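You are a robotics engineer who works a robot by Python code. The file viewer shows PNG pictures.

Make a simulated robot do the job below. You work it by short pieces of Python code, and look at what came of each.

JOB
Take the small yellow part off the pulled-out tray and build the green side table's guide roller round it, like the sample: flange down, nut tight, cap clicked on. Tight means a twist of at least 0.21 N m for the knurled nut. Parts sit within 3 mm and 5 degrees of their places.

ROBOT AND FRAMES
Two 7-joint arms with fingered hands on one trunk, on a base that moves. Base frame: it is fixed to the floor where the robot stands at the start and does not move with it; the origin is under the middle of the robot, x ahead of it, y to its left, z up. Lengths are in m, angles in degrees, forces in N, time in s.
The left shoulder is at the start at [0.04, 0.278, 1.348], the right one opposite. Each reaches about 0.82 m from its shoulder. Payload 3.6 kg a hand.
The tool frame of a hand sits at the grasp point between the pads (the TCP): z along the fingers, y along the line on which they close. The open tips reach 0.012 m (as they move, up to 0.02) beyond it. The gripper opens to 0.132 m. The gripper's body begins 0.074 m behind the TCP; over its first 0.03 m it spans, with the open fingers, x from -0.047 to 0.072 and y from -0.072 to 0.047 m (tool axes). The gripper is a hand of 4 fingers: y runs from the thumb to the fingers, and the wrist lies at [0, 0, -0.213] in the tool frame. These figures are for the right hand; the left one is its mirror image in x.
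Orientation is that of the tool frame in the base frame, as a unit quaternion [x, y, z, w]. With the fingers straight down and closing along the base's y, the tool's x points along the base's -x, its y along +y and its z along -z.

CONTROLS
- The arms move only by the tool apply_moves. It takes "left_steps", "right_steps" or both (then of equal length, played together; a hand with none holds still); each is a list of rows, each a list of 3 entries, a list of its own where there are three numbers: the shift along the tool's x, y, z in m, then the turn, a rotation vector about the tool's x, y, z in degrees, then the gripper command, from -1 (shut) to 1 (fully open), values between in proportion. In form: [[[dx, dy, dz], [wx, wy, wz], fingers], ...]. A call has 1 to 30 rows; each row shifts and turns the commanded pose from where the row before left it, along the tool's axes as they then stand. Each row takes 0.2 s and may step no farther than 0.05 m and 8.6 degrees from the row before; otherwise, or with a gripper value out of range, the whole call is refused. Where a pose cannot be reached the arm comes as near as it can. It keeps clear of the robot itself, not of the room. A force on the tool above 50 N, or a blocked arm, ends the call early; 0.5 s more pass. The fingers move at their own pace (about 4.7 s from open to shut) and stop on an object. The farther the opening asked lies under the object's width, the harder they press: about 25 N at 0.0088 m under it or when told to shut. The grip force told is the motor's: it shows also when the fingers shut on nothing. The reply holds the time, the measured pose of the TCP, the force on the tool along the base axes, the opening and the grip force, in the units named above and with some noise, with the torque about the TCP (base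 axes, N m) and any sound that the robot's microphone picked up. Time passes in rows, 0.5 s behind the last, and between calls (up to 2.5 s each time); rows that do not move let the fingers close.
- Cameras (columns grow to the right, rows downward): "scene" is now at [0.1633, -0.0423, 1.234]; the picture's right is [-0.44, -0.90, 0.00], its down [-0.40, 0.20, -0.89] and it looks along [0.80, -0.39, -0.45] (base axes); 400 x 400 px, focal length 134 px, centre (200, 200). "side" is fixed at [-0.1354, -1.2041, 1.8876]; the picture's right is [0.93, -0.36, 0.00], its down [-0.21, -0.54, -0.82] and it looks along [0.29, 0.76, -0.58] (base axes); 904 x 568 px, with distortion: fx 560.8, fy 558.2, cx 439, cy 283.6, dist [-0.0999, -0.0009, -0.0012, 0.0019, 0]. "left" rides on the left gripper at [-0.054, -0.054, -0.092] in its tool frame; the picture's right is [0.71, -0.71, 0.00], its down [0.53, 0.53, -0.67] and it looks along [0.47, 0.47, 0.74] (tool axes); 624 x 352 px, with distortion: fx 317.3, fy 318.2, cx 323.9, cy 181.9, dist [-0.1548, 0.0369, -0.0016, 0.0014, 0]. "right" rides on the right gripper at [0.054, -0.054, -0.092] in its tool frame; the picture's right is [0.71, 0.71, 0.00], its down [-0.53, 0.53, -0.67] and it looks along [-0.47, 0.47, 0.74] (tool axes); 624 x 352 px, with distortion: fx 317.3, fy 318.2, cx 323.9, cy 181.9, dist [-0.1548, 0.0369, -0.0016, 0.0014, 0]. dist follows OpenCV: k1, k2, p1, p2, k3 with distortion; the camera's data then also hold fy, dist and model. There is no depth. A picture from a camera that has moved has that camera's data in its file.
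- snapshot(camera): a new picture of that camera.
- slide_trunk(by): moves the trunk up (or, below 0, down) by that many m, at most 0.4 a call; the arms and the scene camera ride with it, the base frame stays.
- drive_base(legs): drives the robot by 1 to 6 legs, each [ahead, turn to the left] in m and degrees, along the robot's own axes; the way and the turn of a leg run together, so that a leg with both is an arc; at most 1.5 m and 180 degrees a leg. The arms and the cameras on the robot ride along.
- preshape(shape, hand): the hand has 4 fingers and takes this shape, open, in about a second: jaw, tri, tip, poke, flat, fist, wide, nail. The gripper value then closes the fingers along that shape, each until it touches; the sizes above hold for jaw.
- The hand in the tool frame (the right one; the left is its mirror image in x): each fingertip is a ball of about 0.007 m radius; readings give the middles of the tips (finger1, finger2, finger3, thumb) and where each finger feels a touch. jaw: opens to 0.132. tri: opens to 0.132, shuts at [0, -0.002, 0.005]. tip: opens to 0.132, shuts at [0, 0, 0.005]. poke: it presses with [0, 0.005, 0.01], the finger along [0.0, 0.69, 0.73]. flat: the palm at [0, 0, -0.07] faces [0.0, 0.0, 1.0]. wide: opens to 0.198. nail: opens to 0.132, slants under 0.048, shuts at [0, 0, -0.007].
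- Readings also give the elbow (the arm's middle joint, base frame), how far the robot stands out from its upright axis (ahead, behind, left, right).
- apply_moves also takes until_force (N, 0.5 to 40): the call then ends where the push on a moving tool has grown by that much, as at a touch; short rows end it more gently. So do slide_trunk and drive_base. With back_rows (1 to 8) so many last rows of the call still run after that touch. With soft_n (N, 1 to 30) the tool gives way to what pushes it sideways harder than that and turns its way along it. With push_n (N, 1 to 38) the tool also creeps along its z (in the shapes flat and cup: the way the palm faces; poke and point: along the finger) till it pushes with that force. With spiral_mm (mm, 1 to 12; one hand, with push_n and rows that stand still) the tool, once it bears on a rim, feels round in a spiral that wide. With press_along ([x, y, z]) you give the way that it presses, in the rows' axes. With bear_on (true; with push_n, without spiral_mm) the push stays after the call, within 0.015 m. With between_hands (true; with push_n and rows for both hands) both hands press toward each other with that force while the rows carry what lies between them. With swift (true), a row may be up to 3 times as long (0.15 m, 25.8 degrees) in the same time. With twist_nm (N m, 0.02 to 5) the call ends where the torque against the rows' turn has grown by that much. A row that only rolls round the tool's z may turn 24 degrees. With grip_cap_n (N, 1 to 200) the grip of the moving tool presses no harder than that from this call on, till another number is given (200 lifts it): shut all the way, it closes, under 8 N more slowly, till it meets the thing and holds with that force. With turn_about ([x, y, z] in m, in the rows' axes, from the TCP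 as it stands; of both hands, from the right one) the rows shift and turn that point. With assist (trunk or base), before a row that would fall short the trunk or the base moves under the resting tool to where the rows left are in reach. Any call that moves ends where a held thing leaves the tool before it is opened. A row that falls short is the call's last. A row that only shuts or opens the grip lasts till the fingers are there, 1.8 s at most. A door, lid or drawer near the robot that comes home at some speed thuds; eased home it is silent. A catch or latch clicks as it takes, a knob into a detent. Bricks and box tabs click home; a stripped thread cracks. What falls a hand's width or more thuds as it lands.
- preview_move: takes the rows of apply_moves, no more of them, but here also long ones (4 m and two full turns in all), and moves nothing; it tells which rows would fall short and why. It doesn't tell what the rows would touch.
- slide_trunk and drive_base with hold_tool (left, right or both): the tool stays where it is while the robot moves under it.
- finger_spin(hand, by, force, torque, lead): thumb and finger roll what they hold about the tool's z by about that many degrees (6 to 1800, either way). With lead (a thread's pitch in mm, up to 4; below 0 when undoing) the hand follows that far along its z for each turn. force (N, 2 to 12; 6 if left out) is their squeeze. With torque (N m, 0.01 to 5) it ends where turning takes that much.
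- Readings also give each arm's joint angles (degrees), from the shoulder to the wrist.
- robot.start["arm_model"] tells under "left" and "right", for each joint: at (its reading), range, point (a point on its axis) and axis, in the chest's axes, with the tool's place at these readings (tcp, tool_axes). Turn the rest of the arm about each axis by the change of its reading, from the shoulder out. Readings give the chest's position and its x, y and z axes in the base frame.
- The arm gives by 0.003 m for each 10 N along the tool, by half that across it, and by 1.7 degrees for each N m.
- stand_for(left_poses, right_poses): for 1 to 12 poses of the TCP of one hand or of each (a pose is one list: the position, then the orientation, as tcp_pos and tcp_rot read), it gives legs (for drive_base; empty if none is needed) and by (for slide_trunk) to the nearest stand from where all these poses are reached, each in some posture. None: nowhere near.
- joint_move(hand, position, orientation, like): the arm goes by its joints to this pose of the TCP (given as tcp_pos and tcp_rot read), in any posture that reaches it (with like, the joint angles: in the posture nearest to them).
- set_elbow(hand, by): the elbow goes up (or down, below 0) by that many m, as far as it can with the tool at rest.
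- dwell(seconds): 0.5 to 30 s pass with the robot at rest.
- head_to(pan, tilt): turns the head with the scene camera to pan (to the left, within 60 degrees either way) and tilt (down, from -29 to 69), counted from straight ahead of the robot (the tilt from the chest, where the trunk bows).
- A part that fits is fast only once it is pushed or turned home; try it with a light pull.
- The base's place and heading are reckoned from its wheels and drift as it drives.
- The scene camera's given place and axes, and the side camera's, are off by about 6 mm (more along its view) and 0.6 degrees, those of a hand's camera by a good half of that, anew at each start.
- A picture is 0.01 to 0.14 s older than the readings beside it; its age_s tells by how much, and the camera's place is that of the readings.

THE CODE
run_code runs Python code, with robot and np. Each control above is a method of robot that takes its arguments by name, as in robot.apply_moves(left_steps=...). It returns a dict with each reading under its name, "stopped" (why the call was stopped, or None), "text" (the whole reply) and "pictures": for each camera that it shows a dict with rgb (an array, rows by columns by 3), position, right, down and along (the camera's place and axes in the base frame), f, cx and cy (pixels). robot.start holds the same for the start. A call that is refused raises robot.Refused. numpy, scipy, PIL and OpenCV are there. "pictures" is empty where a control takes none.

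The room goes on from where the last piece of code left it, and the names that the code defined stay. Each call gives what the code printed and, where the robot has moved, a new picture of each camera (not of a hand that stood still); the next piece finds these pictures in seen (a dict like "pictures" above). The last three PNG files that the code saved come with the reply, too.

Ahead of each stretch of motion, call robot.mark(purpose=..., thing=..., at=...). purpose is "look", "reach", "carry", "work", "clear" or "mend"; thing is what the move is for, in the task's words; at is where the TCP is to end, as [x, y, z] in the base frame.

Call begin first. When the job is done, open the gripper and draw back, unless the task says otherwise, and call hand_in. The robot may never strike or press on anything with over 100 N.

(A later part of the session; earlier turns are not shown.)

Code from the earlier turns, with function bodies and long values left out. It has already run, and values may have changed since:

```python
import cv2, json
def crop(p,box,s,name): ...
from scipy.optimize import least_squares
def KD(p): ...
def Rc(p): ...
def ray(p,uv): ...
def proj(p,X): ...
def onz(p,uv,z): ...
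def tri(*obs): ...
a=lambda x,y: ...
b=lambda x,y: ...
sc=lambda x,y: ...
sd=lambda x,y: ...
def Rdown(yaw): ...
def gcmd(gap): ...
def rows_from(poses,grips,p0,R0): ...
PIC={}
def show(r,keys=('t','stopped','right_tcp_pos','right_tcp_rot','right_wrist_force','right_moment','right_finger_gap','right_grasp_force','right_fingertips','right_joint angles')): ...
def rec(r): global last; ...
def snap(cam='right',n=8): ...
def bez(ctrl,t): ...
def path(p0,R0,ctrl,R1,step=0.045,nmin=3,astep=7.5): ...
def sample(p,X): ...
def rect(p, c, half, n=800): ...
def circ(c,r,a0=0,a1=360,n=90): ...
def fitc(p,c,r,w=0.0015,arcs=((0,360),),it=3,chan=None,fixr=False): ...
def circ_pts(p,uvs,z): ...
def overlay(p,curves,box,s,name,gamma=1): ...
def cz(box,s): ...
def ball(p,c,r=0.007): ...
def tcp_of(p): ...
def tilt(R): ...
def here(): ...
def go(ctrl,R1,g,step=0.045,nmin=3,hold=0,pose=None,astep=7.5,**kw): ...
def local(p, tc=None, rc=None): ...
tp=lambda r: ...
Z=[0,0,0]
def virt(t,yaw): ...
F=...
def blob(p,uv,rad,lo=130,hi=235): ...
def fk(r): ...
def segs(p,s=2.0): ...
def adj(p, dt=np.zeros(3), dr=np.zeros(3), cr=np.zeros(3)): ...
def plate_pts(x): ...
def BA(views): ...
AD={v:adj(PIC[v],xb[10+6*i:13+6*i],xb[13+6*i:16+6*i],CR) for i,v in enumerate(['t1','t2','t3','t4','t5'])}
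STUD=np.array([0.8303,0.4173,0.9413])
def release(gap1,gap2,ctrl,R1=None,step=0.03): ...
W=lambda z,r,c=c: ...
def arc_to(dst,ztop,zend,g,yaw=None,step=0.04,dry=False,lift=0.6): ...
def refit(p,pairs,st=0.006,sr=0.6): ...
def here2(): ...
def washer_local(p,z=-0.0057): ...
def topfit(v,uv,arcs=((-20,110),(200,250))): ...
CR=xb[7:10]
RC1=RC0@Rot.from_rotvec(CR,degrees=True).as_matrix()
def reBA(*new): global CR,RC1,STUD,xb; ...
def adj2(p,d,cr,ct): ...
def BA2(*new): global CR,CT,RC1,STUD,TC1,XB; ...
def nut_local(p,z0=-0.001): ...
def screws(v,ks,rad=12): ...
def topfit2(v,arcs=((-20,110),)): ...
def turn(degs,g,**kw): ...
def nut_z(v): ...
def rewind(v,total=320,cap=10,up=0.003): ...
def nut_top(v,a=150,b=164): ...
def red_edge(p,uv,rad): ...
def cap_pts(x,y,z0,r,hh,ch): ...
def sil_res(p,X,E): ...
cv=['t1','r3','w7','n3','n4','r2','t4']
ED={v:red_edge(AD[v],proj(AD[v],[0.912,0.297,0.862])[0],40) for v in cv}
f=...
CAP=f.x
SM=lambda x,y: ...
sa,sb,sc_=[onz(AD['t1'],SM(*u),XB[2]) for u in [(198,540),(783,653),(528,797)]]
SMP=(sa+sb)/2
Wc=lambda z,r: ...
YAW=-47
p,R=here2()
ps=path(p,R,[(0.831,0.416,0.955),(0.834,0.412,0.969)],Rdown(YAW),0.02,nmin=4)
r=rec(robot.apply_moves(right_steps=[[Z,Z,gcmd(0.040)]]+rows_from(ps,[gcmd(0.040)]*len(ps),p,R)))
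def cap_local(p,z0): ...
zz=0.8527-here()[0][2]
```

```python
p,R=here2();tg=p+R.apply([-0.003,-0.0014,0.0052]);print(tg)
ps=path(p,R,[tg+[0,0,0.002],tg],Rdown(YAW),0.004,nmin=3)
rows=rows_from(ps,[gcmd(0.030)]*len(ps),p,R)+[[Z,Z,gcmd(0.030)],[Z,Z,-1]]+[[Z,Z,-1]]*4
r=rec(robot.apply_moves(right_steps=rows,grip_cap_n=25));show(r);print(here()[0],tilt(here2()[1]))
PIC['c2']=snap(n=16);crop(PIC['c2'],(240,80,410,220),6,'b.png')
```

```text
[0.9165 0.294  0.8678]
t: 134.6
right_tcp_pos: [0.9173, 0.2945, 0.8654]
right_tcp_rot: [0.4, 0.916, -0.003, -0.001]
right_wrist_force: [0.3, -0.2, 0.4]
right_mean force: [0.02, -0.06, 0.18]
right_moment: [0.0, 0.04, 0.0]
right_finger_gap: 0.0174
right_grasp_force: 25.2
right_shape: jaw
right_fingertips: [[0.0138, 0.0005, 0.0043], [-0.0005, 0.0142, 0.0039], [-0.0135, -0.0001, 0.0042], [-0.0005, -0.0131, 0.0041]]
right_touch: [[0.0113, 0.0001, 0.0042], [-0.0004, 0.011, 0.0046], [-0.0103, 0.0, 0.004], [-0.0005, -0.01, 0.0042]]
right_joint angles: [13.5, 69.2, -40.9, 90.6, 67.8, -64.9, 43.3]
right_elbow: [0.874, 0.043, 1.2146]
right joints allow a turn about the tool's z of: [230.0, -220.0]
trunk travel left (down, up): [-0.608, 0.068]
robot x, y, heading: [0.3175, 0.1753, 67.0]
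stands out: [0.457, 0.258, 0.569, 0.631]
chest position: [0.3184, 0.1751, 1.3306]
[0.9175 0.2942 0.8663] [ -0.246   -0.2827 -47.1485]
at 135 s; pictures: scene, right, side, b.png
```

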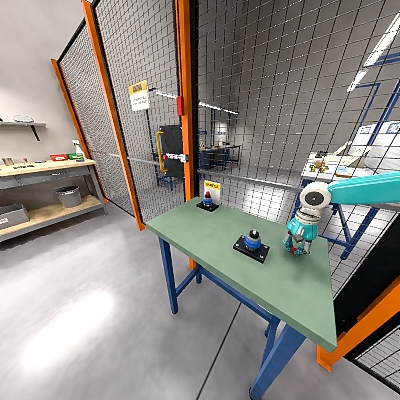

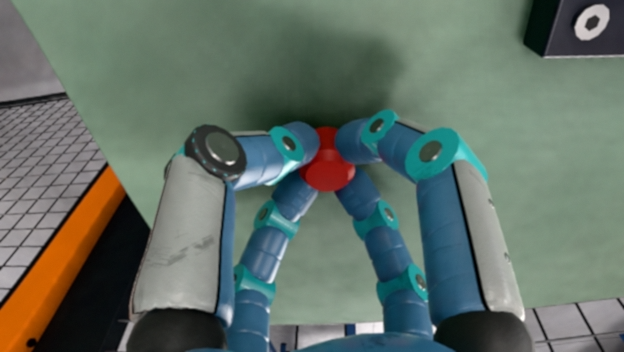

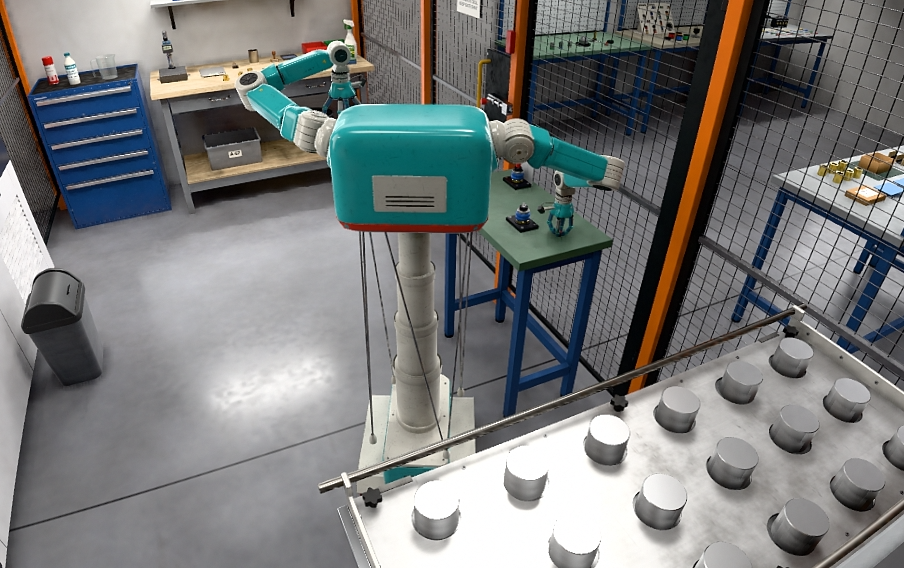

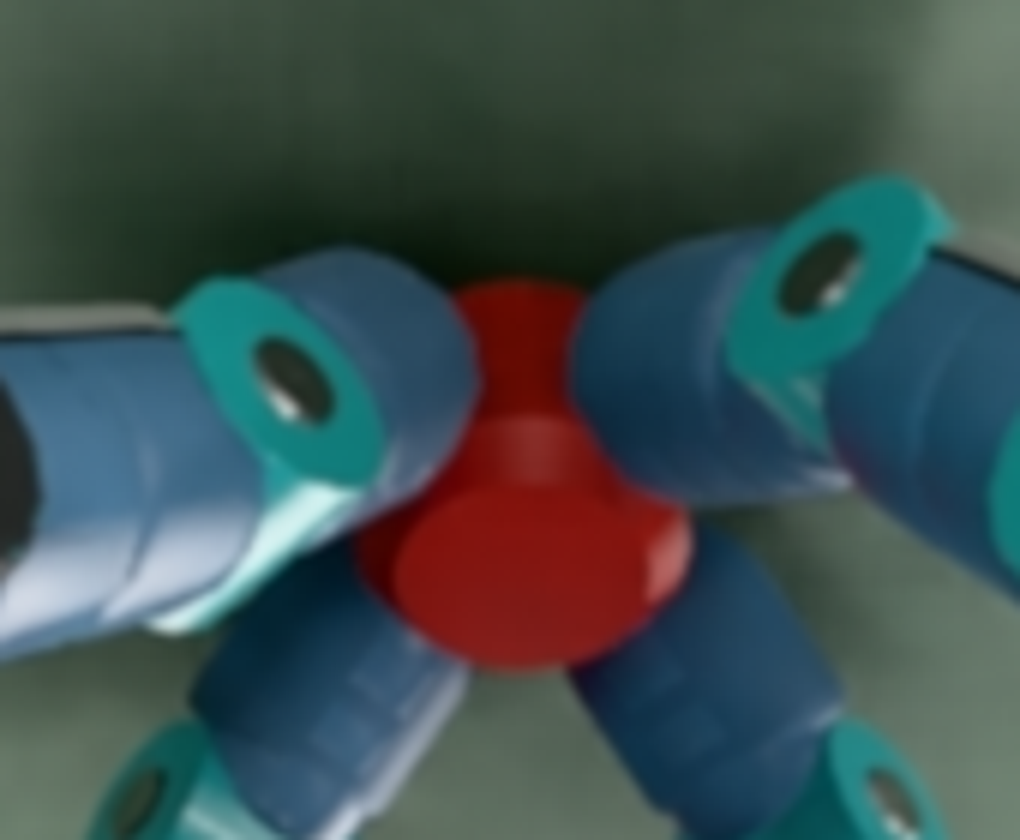

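```python
robot.mark(purpose='carry',thing='cap',at=[0.831,0.416,0.95])
arc_to((0.8312,0.4155),0.972,0.962,-1,step=0.035)
PIC['c3']=snap(n=16);overlay(PIC['c3'],[],(205,0,445,210),4.5,'a.png',gamma=0.8)
def dark(p,uv,rad=4.5):
    g=p['f32'].mean(2);yy,xx=np.mgrid[:g.shape[0],:g.shape[1]]
    for i in range(6):
        d=np.hypot(xx-uv[0],yy-uv[1]);w=np.clip(np.median(g[(d>rad-.7)&(d<rad+1)])-8-g,0,None)*(d<rad);uv=((w*xx).sum()/w.sum(),(w*yy).sum()/w.sum())
    return uv
def screws2(v):
    screws(v,['s3']);q=adj2(PIC[v],np.zeros(6),CR,CT);pts=plate_pts(XB[:7])
    F['s1'][v]=dark(PIC[v],proj(q,pts['s1'])[0]+np.array(F['s3'][v])-proj(q,pts['s3'])[0]);print(v,F['s1'][v],F['s3'][v])
for v in ['n10','n11','u3','c3']:screws2(v)
for v in ['n10','n11','u3']:topfit2(v,((5,85),))
BA2('n11','u3','c3')
def cap_top(v):
    q=local(PIC[v],tc=TC1,rc=RC1)
    for z in [0.003,0.004,0.005]:
        print(v,'top',fitc(q,onz(q,(326.8,175.5),z),0.0076,0.0007,arcs=((0,90),(130,150),(-60,-40),(215,235)))[:3],'bot',fitc(q,[0,0,z-0.0171],0.0102,0.0012,arcs=((205,245),),chan=[-1,1,0],fixr=True)[0])
cap_top('c2');cap_top('c3')
q=local(PIC['c1'],tc=TC1,rc=RC1);print(fitc(q,[0.0028,-0.0013,-0.0022],0.0076,0.0007,arcs=((0,90),(130,150),(-60,-40),(215,235)))[:3])
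```

```text
t: 137.5
right_tcp_pos: [0.8319, 0.4149, 0.9616]
right_tcp_rot: [0.4, 0.917, 0.002, 0.003]
right_wrist_force: [0.0, 0.3, 0.9]
right_moment: [-0.01, 0.02, 0.02]
right_finger_gap: 0.0174
right_grasp_force: 24.8
right_shape: jaw
right_fingertips: [[0.0138, 0.0005, 0.0043], [-0.0005, 0.0142, 0.0039], [-0.0135, -0.0001, 0.0042], [-0.0005, -0.0131, 0.0041]]
right_touch: [[0.0106, 0.0002, 0.0035], [-0.0001, 0.011, 0.0045], [-0.0102, 0.0006, 0.0045], [0.0, -0.0102, 0.0037]]
right_joint angles: [32.9, 61.3, -43.6, 99.9, 66.4, -84.7, 61.7]
right_elbow: [0.8739, 0.1291, 1.2132]
right joints allow a turn about the tool's z of: [130.0, -240.0]
trunk travel left (down, up): [-0.608, 0.068]
robot x, y, heading: [0.3175, 0.1753, 67.0]
stands out: [0.472, 0.258, 0.569, 0.606]
chest position: [0.3185, 0.1751, 1.3302]
[0.8315 0.4146 0.9627] [  0.2724   0.0593 -47.0379]
n10 (np.float64(239.40920498204184), np.float64(36.48817043903718)) (np.float64(421.13380096623104), np.float64(53.04427580829362))
n11 (np.float64(231.72220899840673), np.float64(53.022382652561475)) (np.float64(414.1789369444396), np.float64(37.75589184047054))
u3 (np.float64(256.22917402122994), np.float64(24.519937781142065)) (np.float64(408.65666717389627), np.float64(10.816843669733053))
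c3 (np.float64(245.00549226360832), np.float64(33.18344256146799)) (np.float64(399.97384052334377), np.float64(19.237273392484443))
n10 top [0.832  0.4155 0.9422] 2.09316205542643e-05
n11 top [0.8302 0.4168 0.9422] 3.3498235035867366e-05
u3 top [0.8318 0.4163 0.9422] 2.2553394610030225e-05
cost 55.038688769458204 75 [ 0.8311  0.416   0.8691  2.9085  0.0278  0.0437  0.0729  0.1136  0.144   0.0227 -0.001  -0.0007] [0.0002 0.0002 0.0006 0.2351 0.0001 0.0001 0.0003 0.0687 0.154  0.1738 0.0004 0.0004]
n11 [0.8308 0.416  0.9285] [  0.0335  -0.2698 -46.9564] stud top in hand frame [0.0002 0.0002 0.0135]
u3 [0.8336 0.4104 0.9679] [  0.1112  -0.308  -47.3613] stud top in hand frame [-0.006   0.0021 -0.0258]
c3 [0.8305 0.4155 0.962 ] [  0.1643   0.1755 -47.0432] stud top in hand frame [ 0.      0.0007 -0.02  ]
c2 top (array([0.0004, 0.0005, 0.003 ]), np.float64(0.00785017238529772), 0.00010280509757271562) bot [ 0.0003  0.0001 -0.0141]
c2 top (array([-0.0002, -0.0002,  0.004 ]), np.float64(0.007754800021483672), 8.78212709024273e-05) bot [-0.0001 -0.0004 -0.0131]
c2 top (array([-0.0008, -0.0008,  0.005 ]), np.float64(0.007670275563101563), 9.103586893761603e-05) bot [-0.0006 -0.0008 -0.0121]
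c3 top (array([0.0004, 0.0004, 0.003 ]), np.float64(0.007820832716526838), 5.11158738696043e-05) bot [ 0.0007  0.0001 -0.0141]
c3 top (array([-0.0002, -0.0002,  0.004 ]), np.float64(0.007733345831031468), 5.016670691774649e-05) bot [ 0.0003 -0.0004 -0.0131]
c3 top (array([-0.0008, -0.0009,  0.005 ]), np.float64(0.007643202792824663), 5.085265965462139e-05) bot [-0.0001 -0.0008 -0.0121]
(array([ 0.0025, -0.0017, -0.0022]), np.float64(0.007726079247819609), 4.368580977624596e-05)
at 138 s; pictures: scene, right, side, a.png
```

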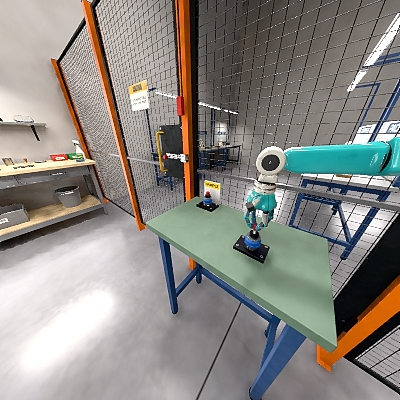

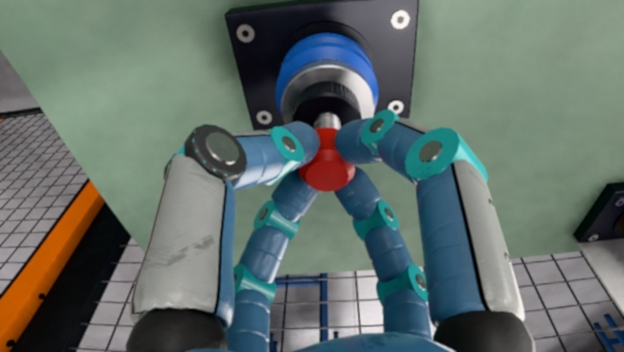

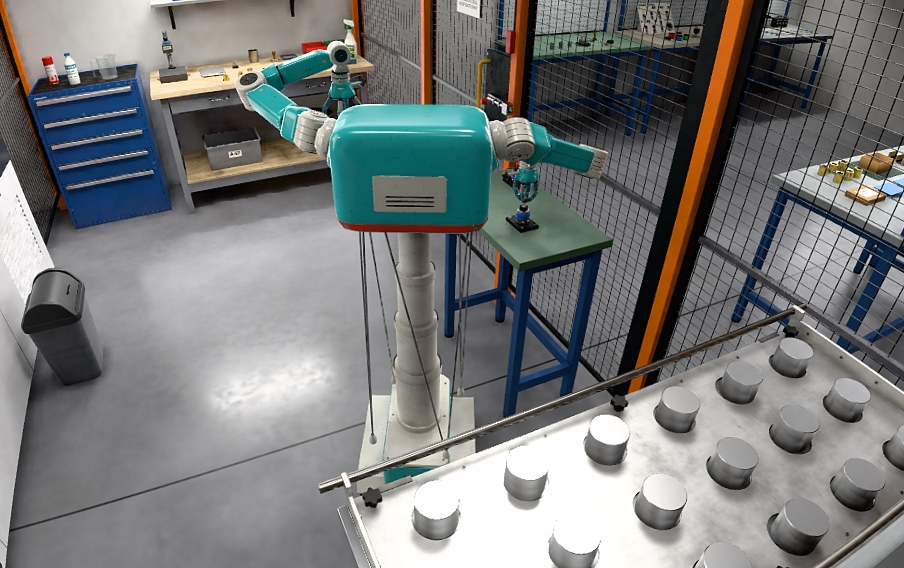

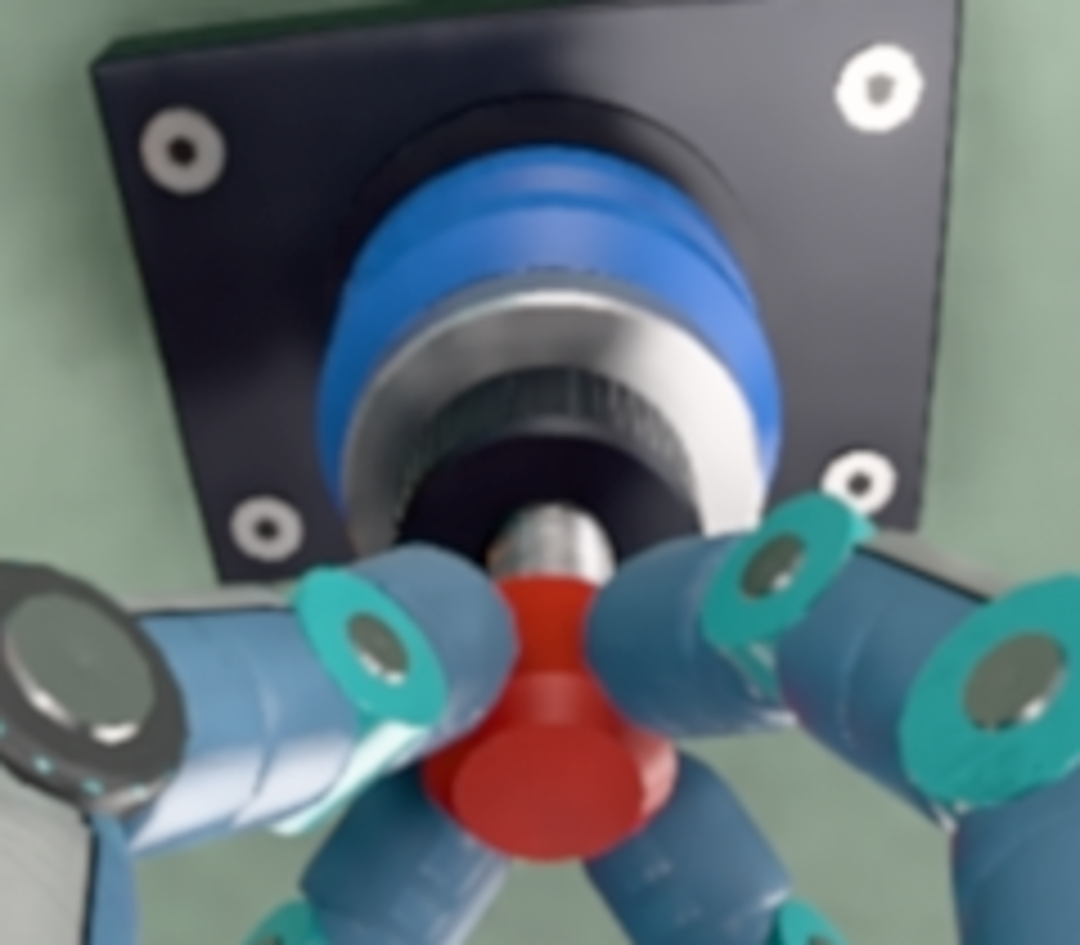

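```python
r=rec(robot.apply_moves(right_steps=[[[0,0.0005,0.002],Z,-1]]+[[[0,0,0.0015],Z,-1]]*14,until_force=5));show(r)
print(here()[0],tilt(here2()[1]))
PIC['c4']=snap(n=16);overlay(PIC['c4'],[],(205,0,445,210),4.5,'a.png',gamma=0.8)
screws2('c4');BA2('c4');cap_top('c4')
```

```text
t: 140.6
right_tcp_pos: [0.8311, 0.4163, 0.9458]
right_tcp_rot: [0.4, 0.917, 0.002, 0.003]
right_wrist_force: [-0.6, -0.7, 2.1]
right_moment: [0.0, 0.05, 0.0]
right_finger_gap: 0.0175
right_grasp_force: 25.2
right_shape: jaw
right_fingertips: [[0.0138, 0.0005, 0.0043], [-0.0005, 0.0142, 0.0039], [-0.0135, -0.0001, 0.0042], [-0.0005, -0.0131, 0.0041]]
right_touch: [[0.0096, 0.0, 0.0035], [0.0, 0.0109, 0.0048], [-0.0098, 0.0006, 0.0039], [-0.0001, -0.0096, 0.003]]
right_joint angles: [32.2, 60.0, -44.4, 98.1, 65.0, -83.3, 61.1]
right_elbow: [0.8725, 0.1302, 1.2056]
right joints allow a turn about the tool's z of: [140.0, -240.0]
trunk travel left (down, up): [-0.607, 0.069]
robot x, y, heading: [0.3175, 0.1753, 67.0]
stands out: [0.473, 0.258, 0.569, 0.602]
chest position: [0.3182, 0.1752, 1.3302]
stopped in row 13 (right hand): the force on the tool changed by as much as was asked; the commanded pose now lies on the row's line, as far along as the tool got
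[0.8317 0.4164 0.9458] [  0.3211   0.1071 -47.1046]
c4 (np.float64(238.2497282055853), np.float64(41.5929339502829)) (np.float64(404.3864583404347), np.float64(26.759183672459873))
cost 62.21132397214905 79 [ 0.8311  0.416   0.8689  2.896   0.0278  0.0437  0.073   0.1179  0.1461  0.0237 -0.001  -0.0008] [0.0002 0.0002 0.0006 0.2339 0.0001 0.0001 0.0003 0.0686 0.154  0.1737 0.0004 0.0004]
c4 [0.8307 0.4163 0.9467] [  0.1124   0.1272 -47.053 ] stud top in hand frame [ 0.0005  0.0001 -0.0048]
c4 top (array([0.0005, 0.0004, 0.003 ]), np.float64(0.007792513057841105), 4.817138983297803e-05) bot [ 0.      0.     -0.0141]
c4 top (array([-0.0001, -0.0002,  0.004 ]), np.float64(0.007704618205998821), 4.8337046909797086e-05) bot [-0.0004 -0.0004 -0.0131]
c4 top (array([-0.0007, -0.0008,  0.005 ]), np.float64(0.0076178181658057105), 4.623172397307841e-05) bot [-0.0008 -0.0009 -0.0121]
at 141 s; pictures: scene, right, side, a.png
```

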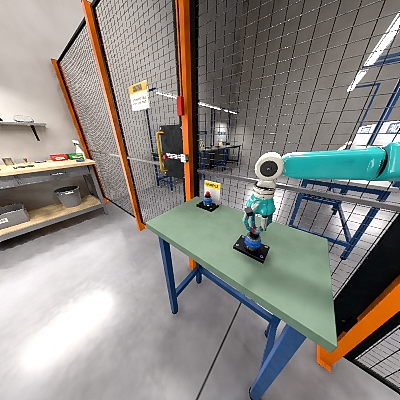

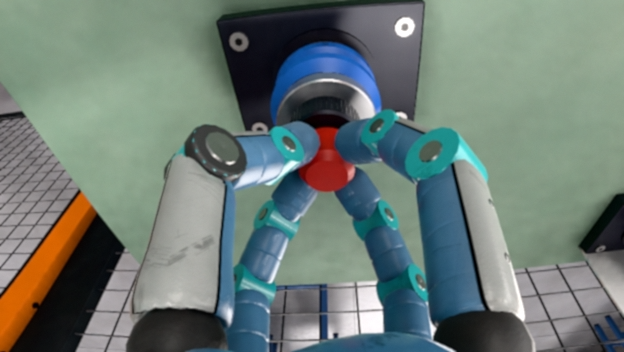

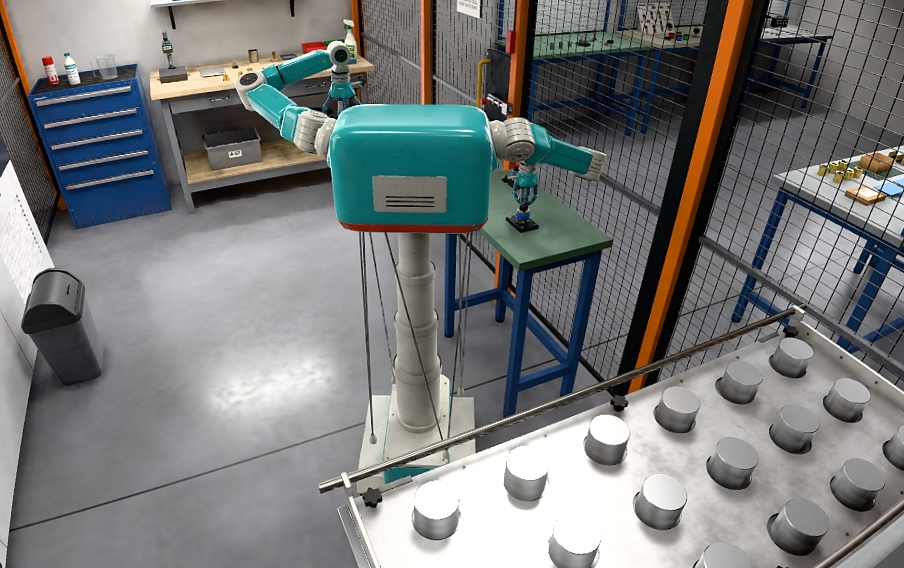

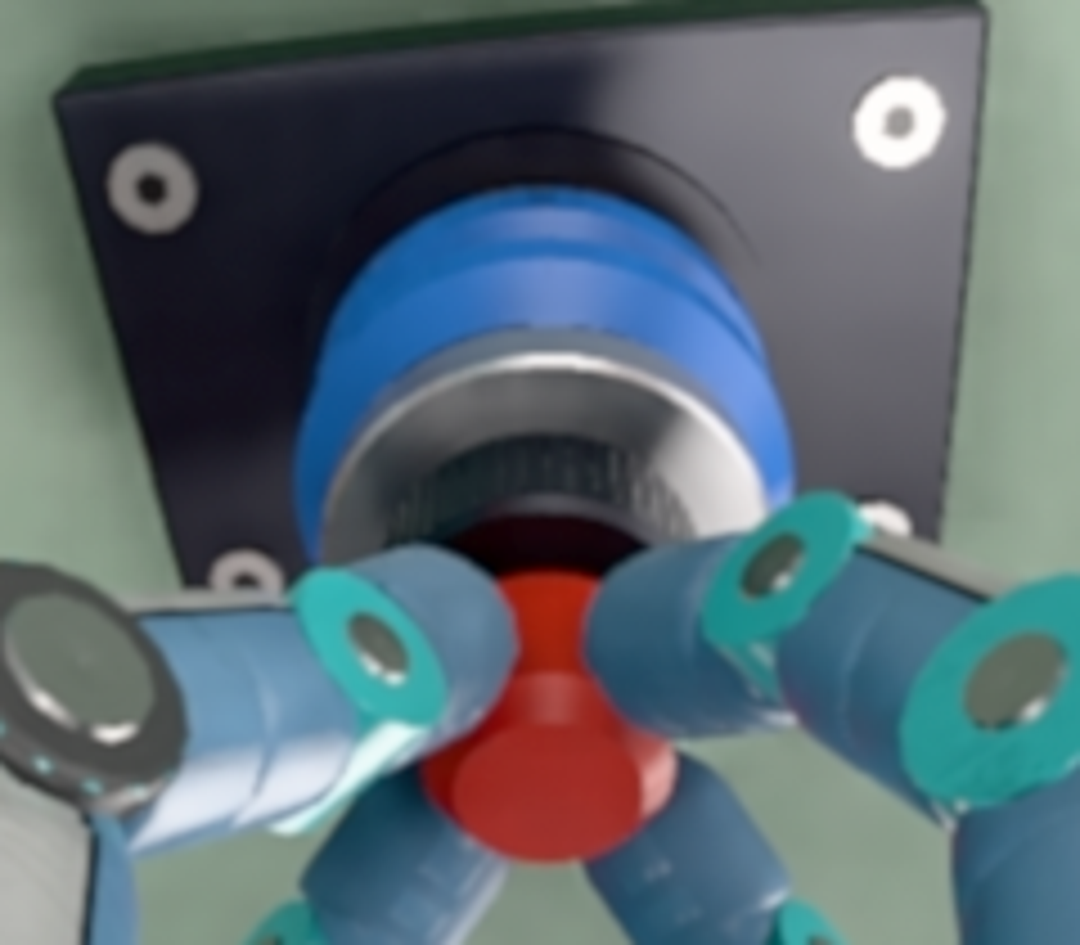

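```python
robot.mark(purpose='work',thing='cap',at=[0.831,0.416,0.943])
r=rec(robot.apply_moves(right_steps=[[[0,0,0.0008],Z,-1]]*14,until_force=22));show(r)
print(here()[0],tilt(here2()[1]))
PIC['c5']=snap(n=16);overlay(PIC['c5'],[],(205,0,445,210),4.5,'a.png',gamma=0.8)
screws2('c5');BA2('c5');cap_top('c5')
```

```text
t: 143.6
right_tcp_pos: [0.8312, 0.4156, 0.9428]
right_tcp_rot: [0.399, 0.917, 0.004, 0.002]
right_wrist_force: [-1.8, -2.6, 15.8]
right_moment: [0.03, 0.01, 0.06]
right_finger_gap: 0.0179
right_grasp_force: 25.4
right_shape: jaw
right_fingertips: [[0.0138, 0.0005, 0.0043], [0.001, 0.0138, 0.0036], [-0.0135, -0.0001, 0.0042], [-0.0005, -0.0131, 0.0041]]
right_touch: [[0.0111, -0.0002, 0.0026], [0.0005, 0.0096, 0.0043], [-0.0097, 0.0006, 0.0029], [0.0006, -0.0102, 0.0038]]
right_joint angles: [31.9, 59.7, -44.5, 97.4, 64.6, -82.6, 60.5]
right_elbow: [0.8725, 0.1321, 1.2053]
right joints allow a turn about the tool's z of: [150.0, -240.0]
trunk travel left (down, up): [-0.607, 0.069]
robot x, y, heading: [0.3175, 0.1753, 67.0]
stands out: [0.472, 0.259, 0.57, 0.601]
chest position: [0.3171, 0.1746, 1.33]
heard: snap
[0.8302 0.4157 0.9426] [  0.3156   0.3693 -47.026 ]
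c5 (np.float64(236.3494403647895), np.float64(43.57665732783574)) (np.float64(405.81145079327285), np.float64(28.34867224782317))
cost 63.726470538734944 83 [ 0.8311  0.416   0.8689  2.8899  0.0278  0.0437  0.073   0.1207  0.1474  0.0247 -0.001  -0.0008] [0.0002 0.0002 0.0006 0.2332 0.0001 0.0001 0.0003 0.0685 0.154  0.1736 0.0004 0.0004]
c5 [0.8307 0.4159 0.943 ] [  0.2874   0.4396 -47.0065] stud top in hand frame [ 0.0002  0.0004 -0.0011]
c5 top (array([0.    , 0.0003, 0.003 ]), np.float64(0.007316731438002725), 0.0002460399900126803) bot [ 0.0012  0.0012 -0.0141]
c5 top (array([-0.0006, -0.0003,  0.004 ]), np.float64(0.007239266159642929), 0.0002732459772647085) bot [ 0.0008  0.0007 -0.0131]
c5 top (array([0.0001, 0.0002, 0.005 ]), np.float64(0.007606896473556199), 6.0764714888536e-05) bot [ 0.0003  0.0003 -0.0121]
at 144 s; pictures: scene, right, side, a.png
```

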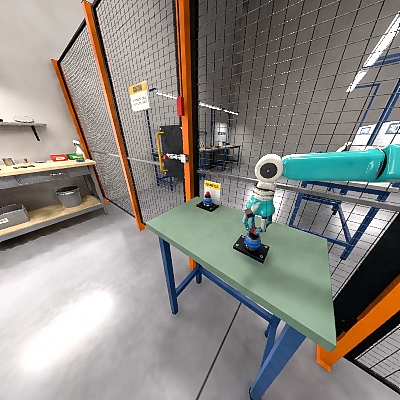

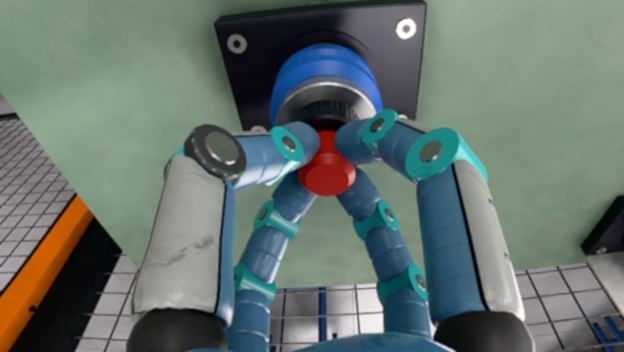

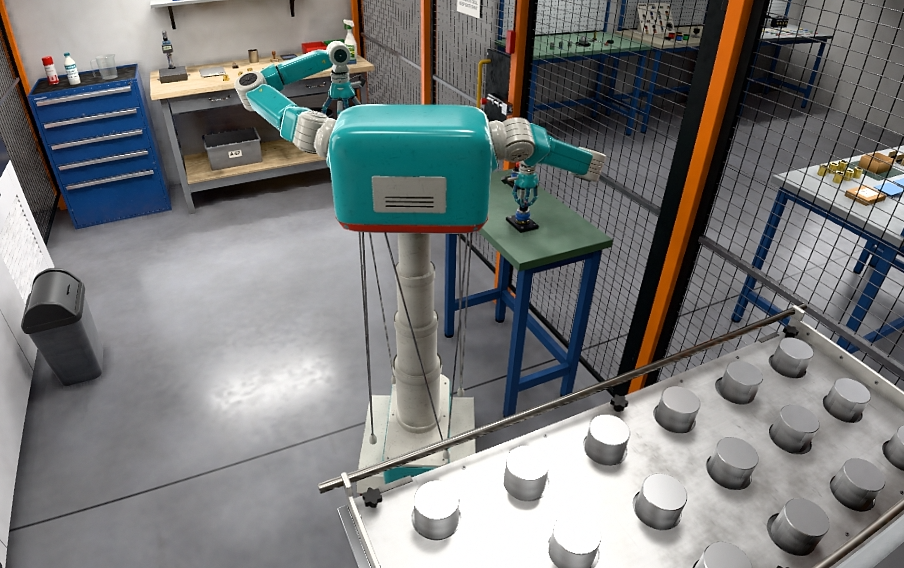

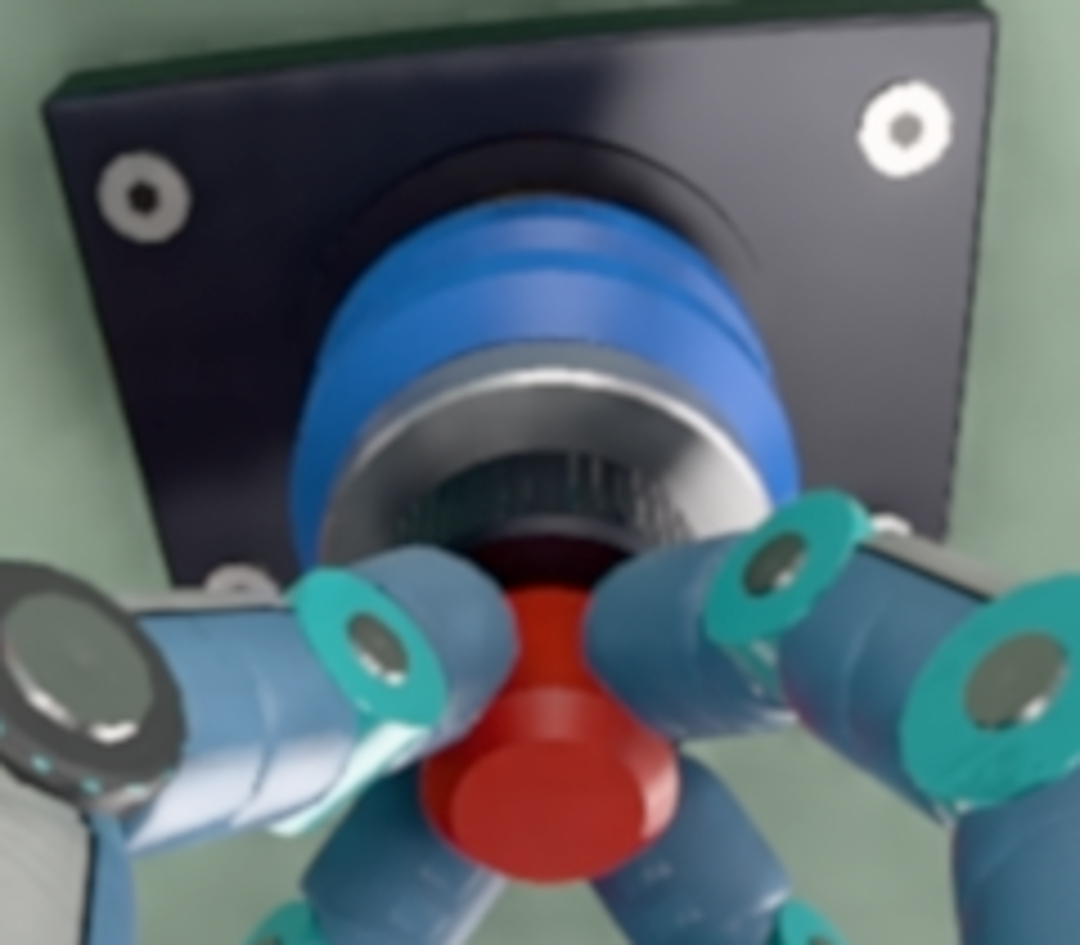

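```python
r=rec(robot.apply_moves(right_steps=[[[0,0,-0.0017],Z,-1]]*4+[[Z,Z,-1]]*3));show(r)
fz=r['right_mean force'][2];print(fz,here()[0])
if fz>-1.8:
    d=min(0.003,(fz+3)*0.00035)
    r=rec(robot.apply_moves(right_steps=[[[0,0,-d/2],Z,-1]]*2+[[Z,Z,-1]]*3));show(r);print(d,here()[0])
PIC['c6']=snap(n=16);screws2('c6');BA2('c6')
def cap_height(v):
    p=AD[v];yw=tilt(p['T'][1])[2]
    for z in [0.947,0.948,0.949,0.950]:
        c,rr,e,_=fitc(p,[STUD[0],STUD[1],z],0.0077,0.0011,arcs=[(a0+yw,a1+yw) for a0,a1 in ((5,85),)],chan=[-1,1,0],fixr=True,it=4);print(v,z,c[:2]-STUD[:2],e)
for v in ['c4','c5','c6']:cap_height(v)
```

```text
t: 145.1
right_tcp_pos: [0.8316, 0.4154, 0.9451]
right_tcp_rot: [0.399, 0.917, 0.003, 0.003]
right_wrist_force: [-2.2, 0.1, 4.6]
right_mean force: [-1.49, -0.27, 4.6]
right_moment: [-0.02, -0.01, -0.03]
right_finger_gap: 0.0179
right_grasp_force: 24.6
right_shape: jaw
right_fingertips: [[0.0138, 0.0005, 0.0043], [0.001, 0.0138, 0.0036], [-0.0135, -0.0001, 0.0042], [0.0, -0.0137, 0.0044]]
right_touch: [[0.011, 0.0004, 0.0039], [0.0004, 0.0101, 0.0041], [-0.01, 0.0004, 0.0041], [-0.0005, -0.011, 0.0033]]
right_joint angles: [32.0, 59.8, -44.4, 97.7, 64.8, -83.0, 60.7]
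right_elbow: [0.8728, 0.1317, 1.2035]
right joints allow a turn about the tool's z of: [150.0, -240.0]
trunk travel left (down, up): [-0.607, 0.069]
robot x, y, heading: [0.3175, 0.1753, 67.0]
stands out: [0.472, 0.259, 0.57, 0.601]
chest position: [0.3181, 0.1748, 1.3295]
4.6 [0.8319 0.4151 0.9439]
t: 146.2
right_tcp_pos: [0.8314, 0.4156, 0.9455]
right_tcp_rot: [0.401, 0.916, 0.003, 0.002]
right_wrist_force: [0.2, 0.8, 2.5]
right_mean force: [0.82, 0.18, 2.27]
right_moment: [0.0, -0.01, -0.03]
right_finger_gap: 0.0179
right_grasp_force: 25.1
right_shape: jaw
right_fingertips: [[0.0138, 0.0005, 0.0043], [0.001, 0.0138, 0.0036], [-0.0135, -0.0001, 0.0042], [0.0, -0.0137, 0.0044]]
right_touch: [[0.0094, -0.0004, 0.0048], [-0.0007, 0.0096, 0.0043], [-0.01, 0.0006, 0.0037], [0.0002, -0.0098, 0.0035]]
right_joint angles: [32.0, 59.8, -44.4, 97.9, 64.8, -83.1, 61.0]
right_elbow: [0.8728, 0.1317, 1.2035]
right joints allow a turn about the tool's z of: [140.0, -240.0]
trunk travel left (down, up): [-0.607, 0.069]
robot x, y, heading: [0.3175, 0.1753, 67.0]
stands out: [0.473, 0.258, 0.569, 0.602]
chest position: [0.3183, 0.1761, 1.3307]
0.00266 [0.8318 0.4153 0.9444]
c6 (np.float64(237.48588755383292), np.float64(42.9773882142632)) (np.float64(405.4644999971369), np.float64(27.711638198614544))
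cost 68.83119739618677 87 [ 0.8311  0.416   0.8688  2.8831  0.0278  0.0437  0.073   0.1216  0.1481  0.0318 -0.001  -0.0008] [0.0002 0.0002 0.0006 0.2326 0.0001 0.0001 0.0003 0.0685 0.154  0.1735 0.0004 0.0004]
c6 [0.8307 0.416  0.9445] [  0.216    0.1957 -47.1399] stud top in hand frame [ 0.0003  0.0003 -0.0027]
c4 0.947 [ 0.0163 -0.0005] 0.0005052268993435381
c4 0.948 [0.0162 0.0002] 0.0005063792475198618
c4 0.949 [0.0011 0.0002] 6.640974616361952e-05
c4 0.95 [0.0001 0.0002] 6.856726296769044e-05
c5 0.947 [0.0168 0.0003] 0.00021266655904784992
c5 0.948 [0.0009 0.0001] 3.6626083222916946e-05
c5 0.949 [-0.0001  0.0001] 3.677162323467882e-05
c5 0.95 [-0.0011  0.0001] 4.0256260408796755e-05
c6 0.947 [ 0.0167 -0.0024] 0.00020262332670320255
c6 0.948 [ 0.0009 -0.0001] 4.1853406760532924e-05
c6 0.949 [-0.0001 -0.    ] 3.765964958922074e-05
c6 0.95 [-0.0011  0.    ] 4.1584118314889895e-05
at 146 s; pictures: scene, side
```

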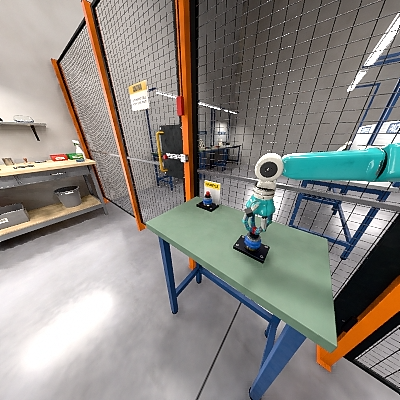

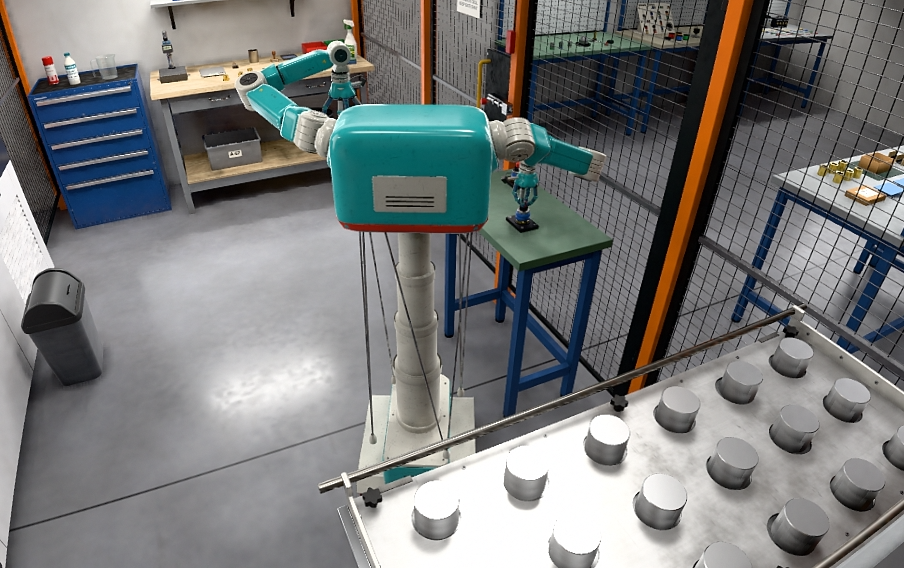

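```python
r=rec(robot.apply_moves(right_steps=[[[0,0,-0.001],Z,-1]]*3+[[Z,Z,-1]]*3));show(r)
PIC['c7']=snap(n=16);screws2('c7');BA2('c7');cap_height('c7');overlay(PIC['c7'],[],(205,0,445,210),4.5,'a.png',gamma=0.8)
```

```text
t: 147.5
right_tcp_pos: [0.832, 0.4157, 0.9449]
right_tcp_rot: [0.399, 0.917, 0.003, 0.001]
right_wrist_force: [-1.6, 1.9, -3.9]
right_mean force: [-0.94, 1.76, -3.9]
right_moment: [0.07, -0.02, -0.05]
right_finger_gap: 0.0179
right_grasp_force: 24.7
right_shape: jaw
right_fingertips: [[0.0138, 0.0005, 0.0043], [0.001, 0.0138, 0.0036], [-0.0135, -0.0001, 0.0042], [0.0, -0.0137, 0.0044]]
right_touch: [[0.0113, -0.0001, 0.0039], [-0.0004, 0.0098, 0.004], [-0.009, 0.0005, 0.0035], [-0.0004, -0.0101, 0.0033]]
right_joint angles: [31.9, 59.9, -44.2, 98.1, 64.9, -83.1, 61.0]
right_elbow: [0.8734, 0.1306, 1.2061]
right joints allow a turn about the tool's z of: [140.0, -240.0]
trunk travel left (down, up): [-0.607, 0.069]
robot x, y, heading: [0.3175, 0.1753, 67.0]
stands out: [0.473, 0.258, 0.569, 0.602]
chest position: [0.3188, 0.1763, 1.3297]
c7 (np.float64(237.92596525429462), np.float64(42.392213217438716)) (np.float64(405.32844642286796), np.float64(27.160251689565314))
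cost 73.08708597144671 91 [ 0.8311  0.416   0.8689  2.8725  0.0278  0.0437  0.073   0.1198  0.1476  0.0387 -0.0009 -0.0008] [0.0002 0.0002 0.0006 0.2322 0.0001 0.0001 0.0003 0.0684 0.154  0.1735 0.0004 0.0004]
c7 [0.8308 0.4157 0.9454] [  0.1594   0.2722 -47.139 ] stud top in hand frame [ 0.0001  0.0004 -0.0035]
c7 0.947 [ 0.0155 -0.    ] 0.0008138167460637353
c7 0.948 [ 0.0011 -0.0002] 0.00010191633865712976
c7 0.949 [ 0.0001 -0.0002] 0.0001080420784531147
c7 0.95 [-0.0008 -0.0001] 0.00011460385558438157
at 148 s; pictures: scene, side, a.png
```

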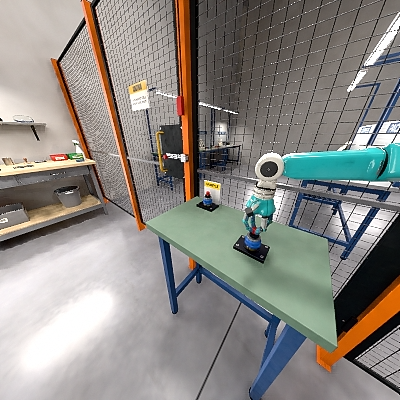

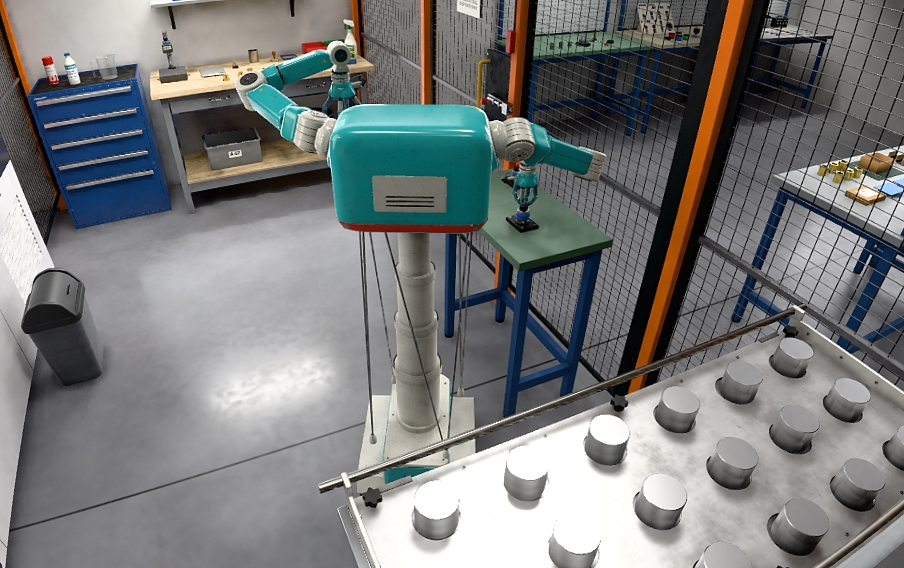

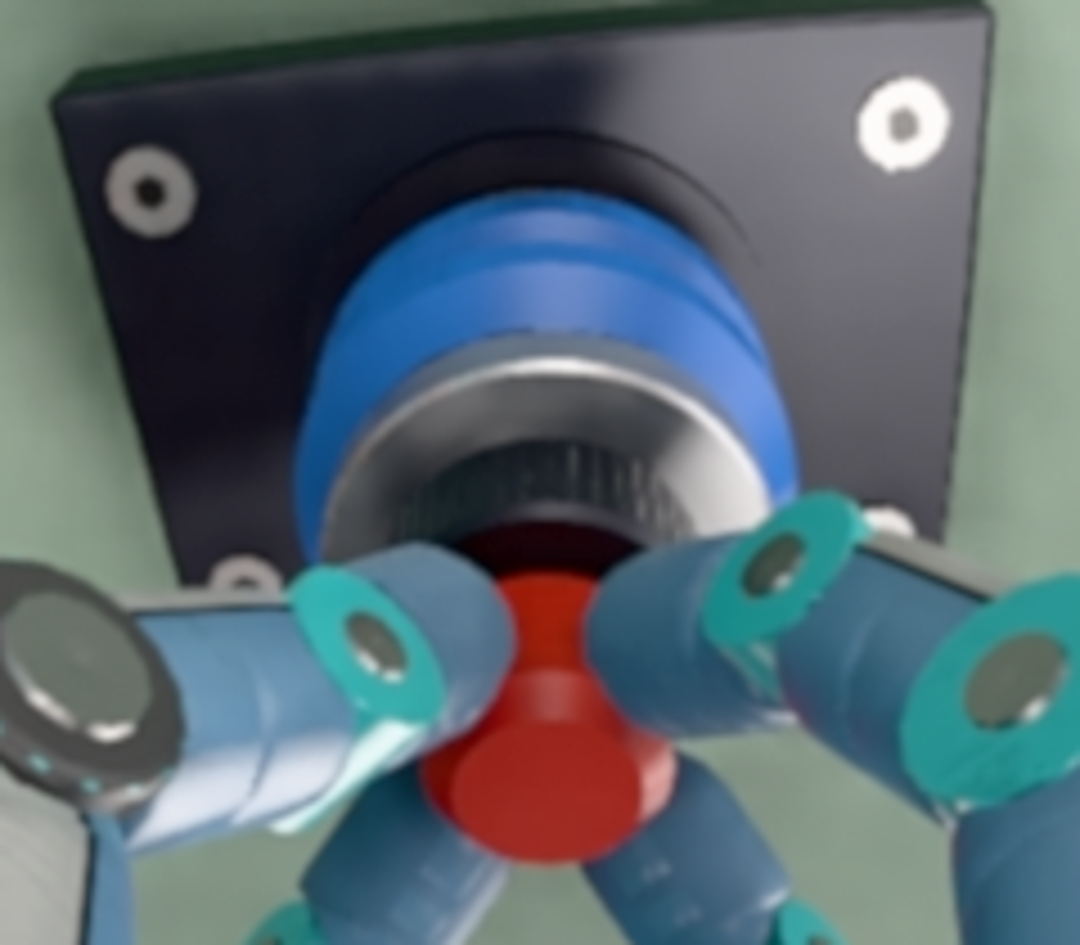

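```python
robot.mark(purpose='clear',thing='cap',at=[0.77,0.41,1.12])
p,R=here2();ps=path(p,R,[(0.831,0.416,1.02),(0.82,0.415,1.07),(0.77,0.41,1.12)],Rdown(YAW),0.035)
r=rec(robot.apply_moves(right_steps=[[Z,Z,gcmd(0.034)]]+rows_from(ps,[gcmd(0.10)]*len(ps),p,R)));show(r)
PIC['f1']=snap(n=16);PIC['scenef']=snap('scene');PIC['sidef']=snap('side')
crop(PIC['f1'],(255,20,415,150),6,'a.png');crop(PIC['scenef'],(185,170,305,280),8,'b.png');crop(PIC['sidef'],(485,135,605,265),8,'c.png')
d=np.abs(cv2.GaussianBlur(PIC['sidef']['f32'],(5,5),0)-cv2.GaussianBlur(PIC['side0']['f32'],(5,5),0)).max(2)>45
n,lab,st,_=cv2.connectedComponentsWithStats(d.astype(np.uint8));print([s.tolist() for s in st[1:] if s[4]>15 and s[0]>480])
```

```text
t: 151.2
right_tcp_pos: [0.7717, 0.412, 1.1223]
right_tcp_rot: [0.4, 0.917, -0.001, 0.001]
right_wrist_force: [0.2, -0.7, 0.2]
right_moment: [0.02, 0.0, -0.02]
right_finger_gap: 0.0989
right_grasp_force: 0.1
right_shape: jaw
right_fingertips: [[0.0568, 0.0, 0.0052], [0.0002, 0.0575, 0.0052], [-0.0573, 0.0005, 0.0047], [-0.0002, -0.057, 0.0052]]
right_joint angles: [47.7, 67.9, -38.8, 117.2, 84.0, -100.9, 78.5]
right_elbow: [0.8935, 0.1573, 1.2854]
right joints allow a turn about the tool's z of: [90.0, -250.0]
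trunk travel left (down, up): [-0.607, 0.069]
robot x, y, heading: [0.3175, 0.1752, 67.0]
stands out: [0.465, 0.258, 0.569, 0.61]
chest position: [0.3186, 0.1758, 1.33]
[[490, 179, 4, 8, 19], [494, 190, 6, 12, 66], [519, 202, 9, 10, 67], [517, 213, 13, 5, 51], [573, 226, 14, 13, 148], [555, 231, 7, 6, 31], [557, 239, 10, 8, 68], [576, 469, 31, 49, 1020]]
at 151 s; pictures: scene, right, side, a.png, b.png, c.png
```

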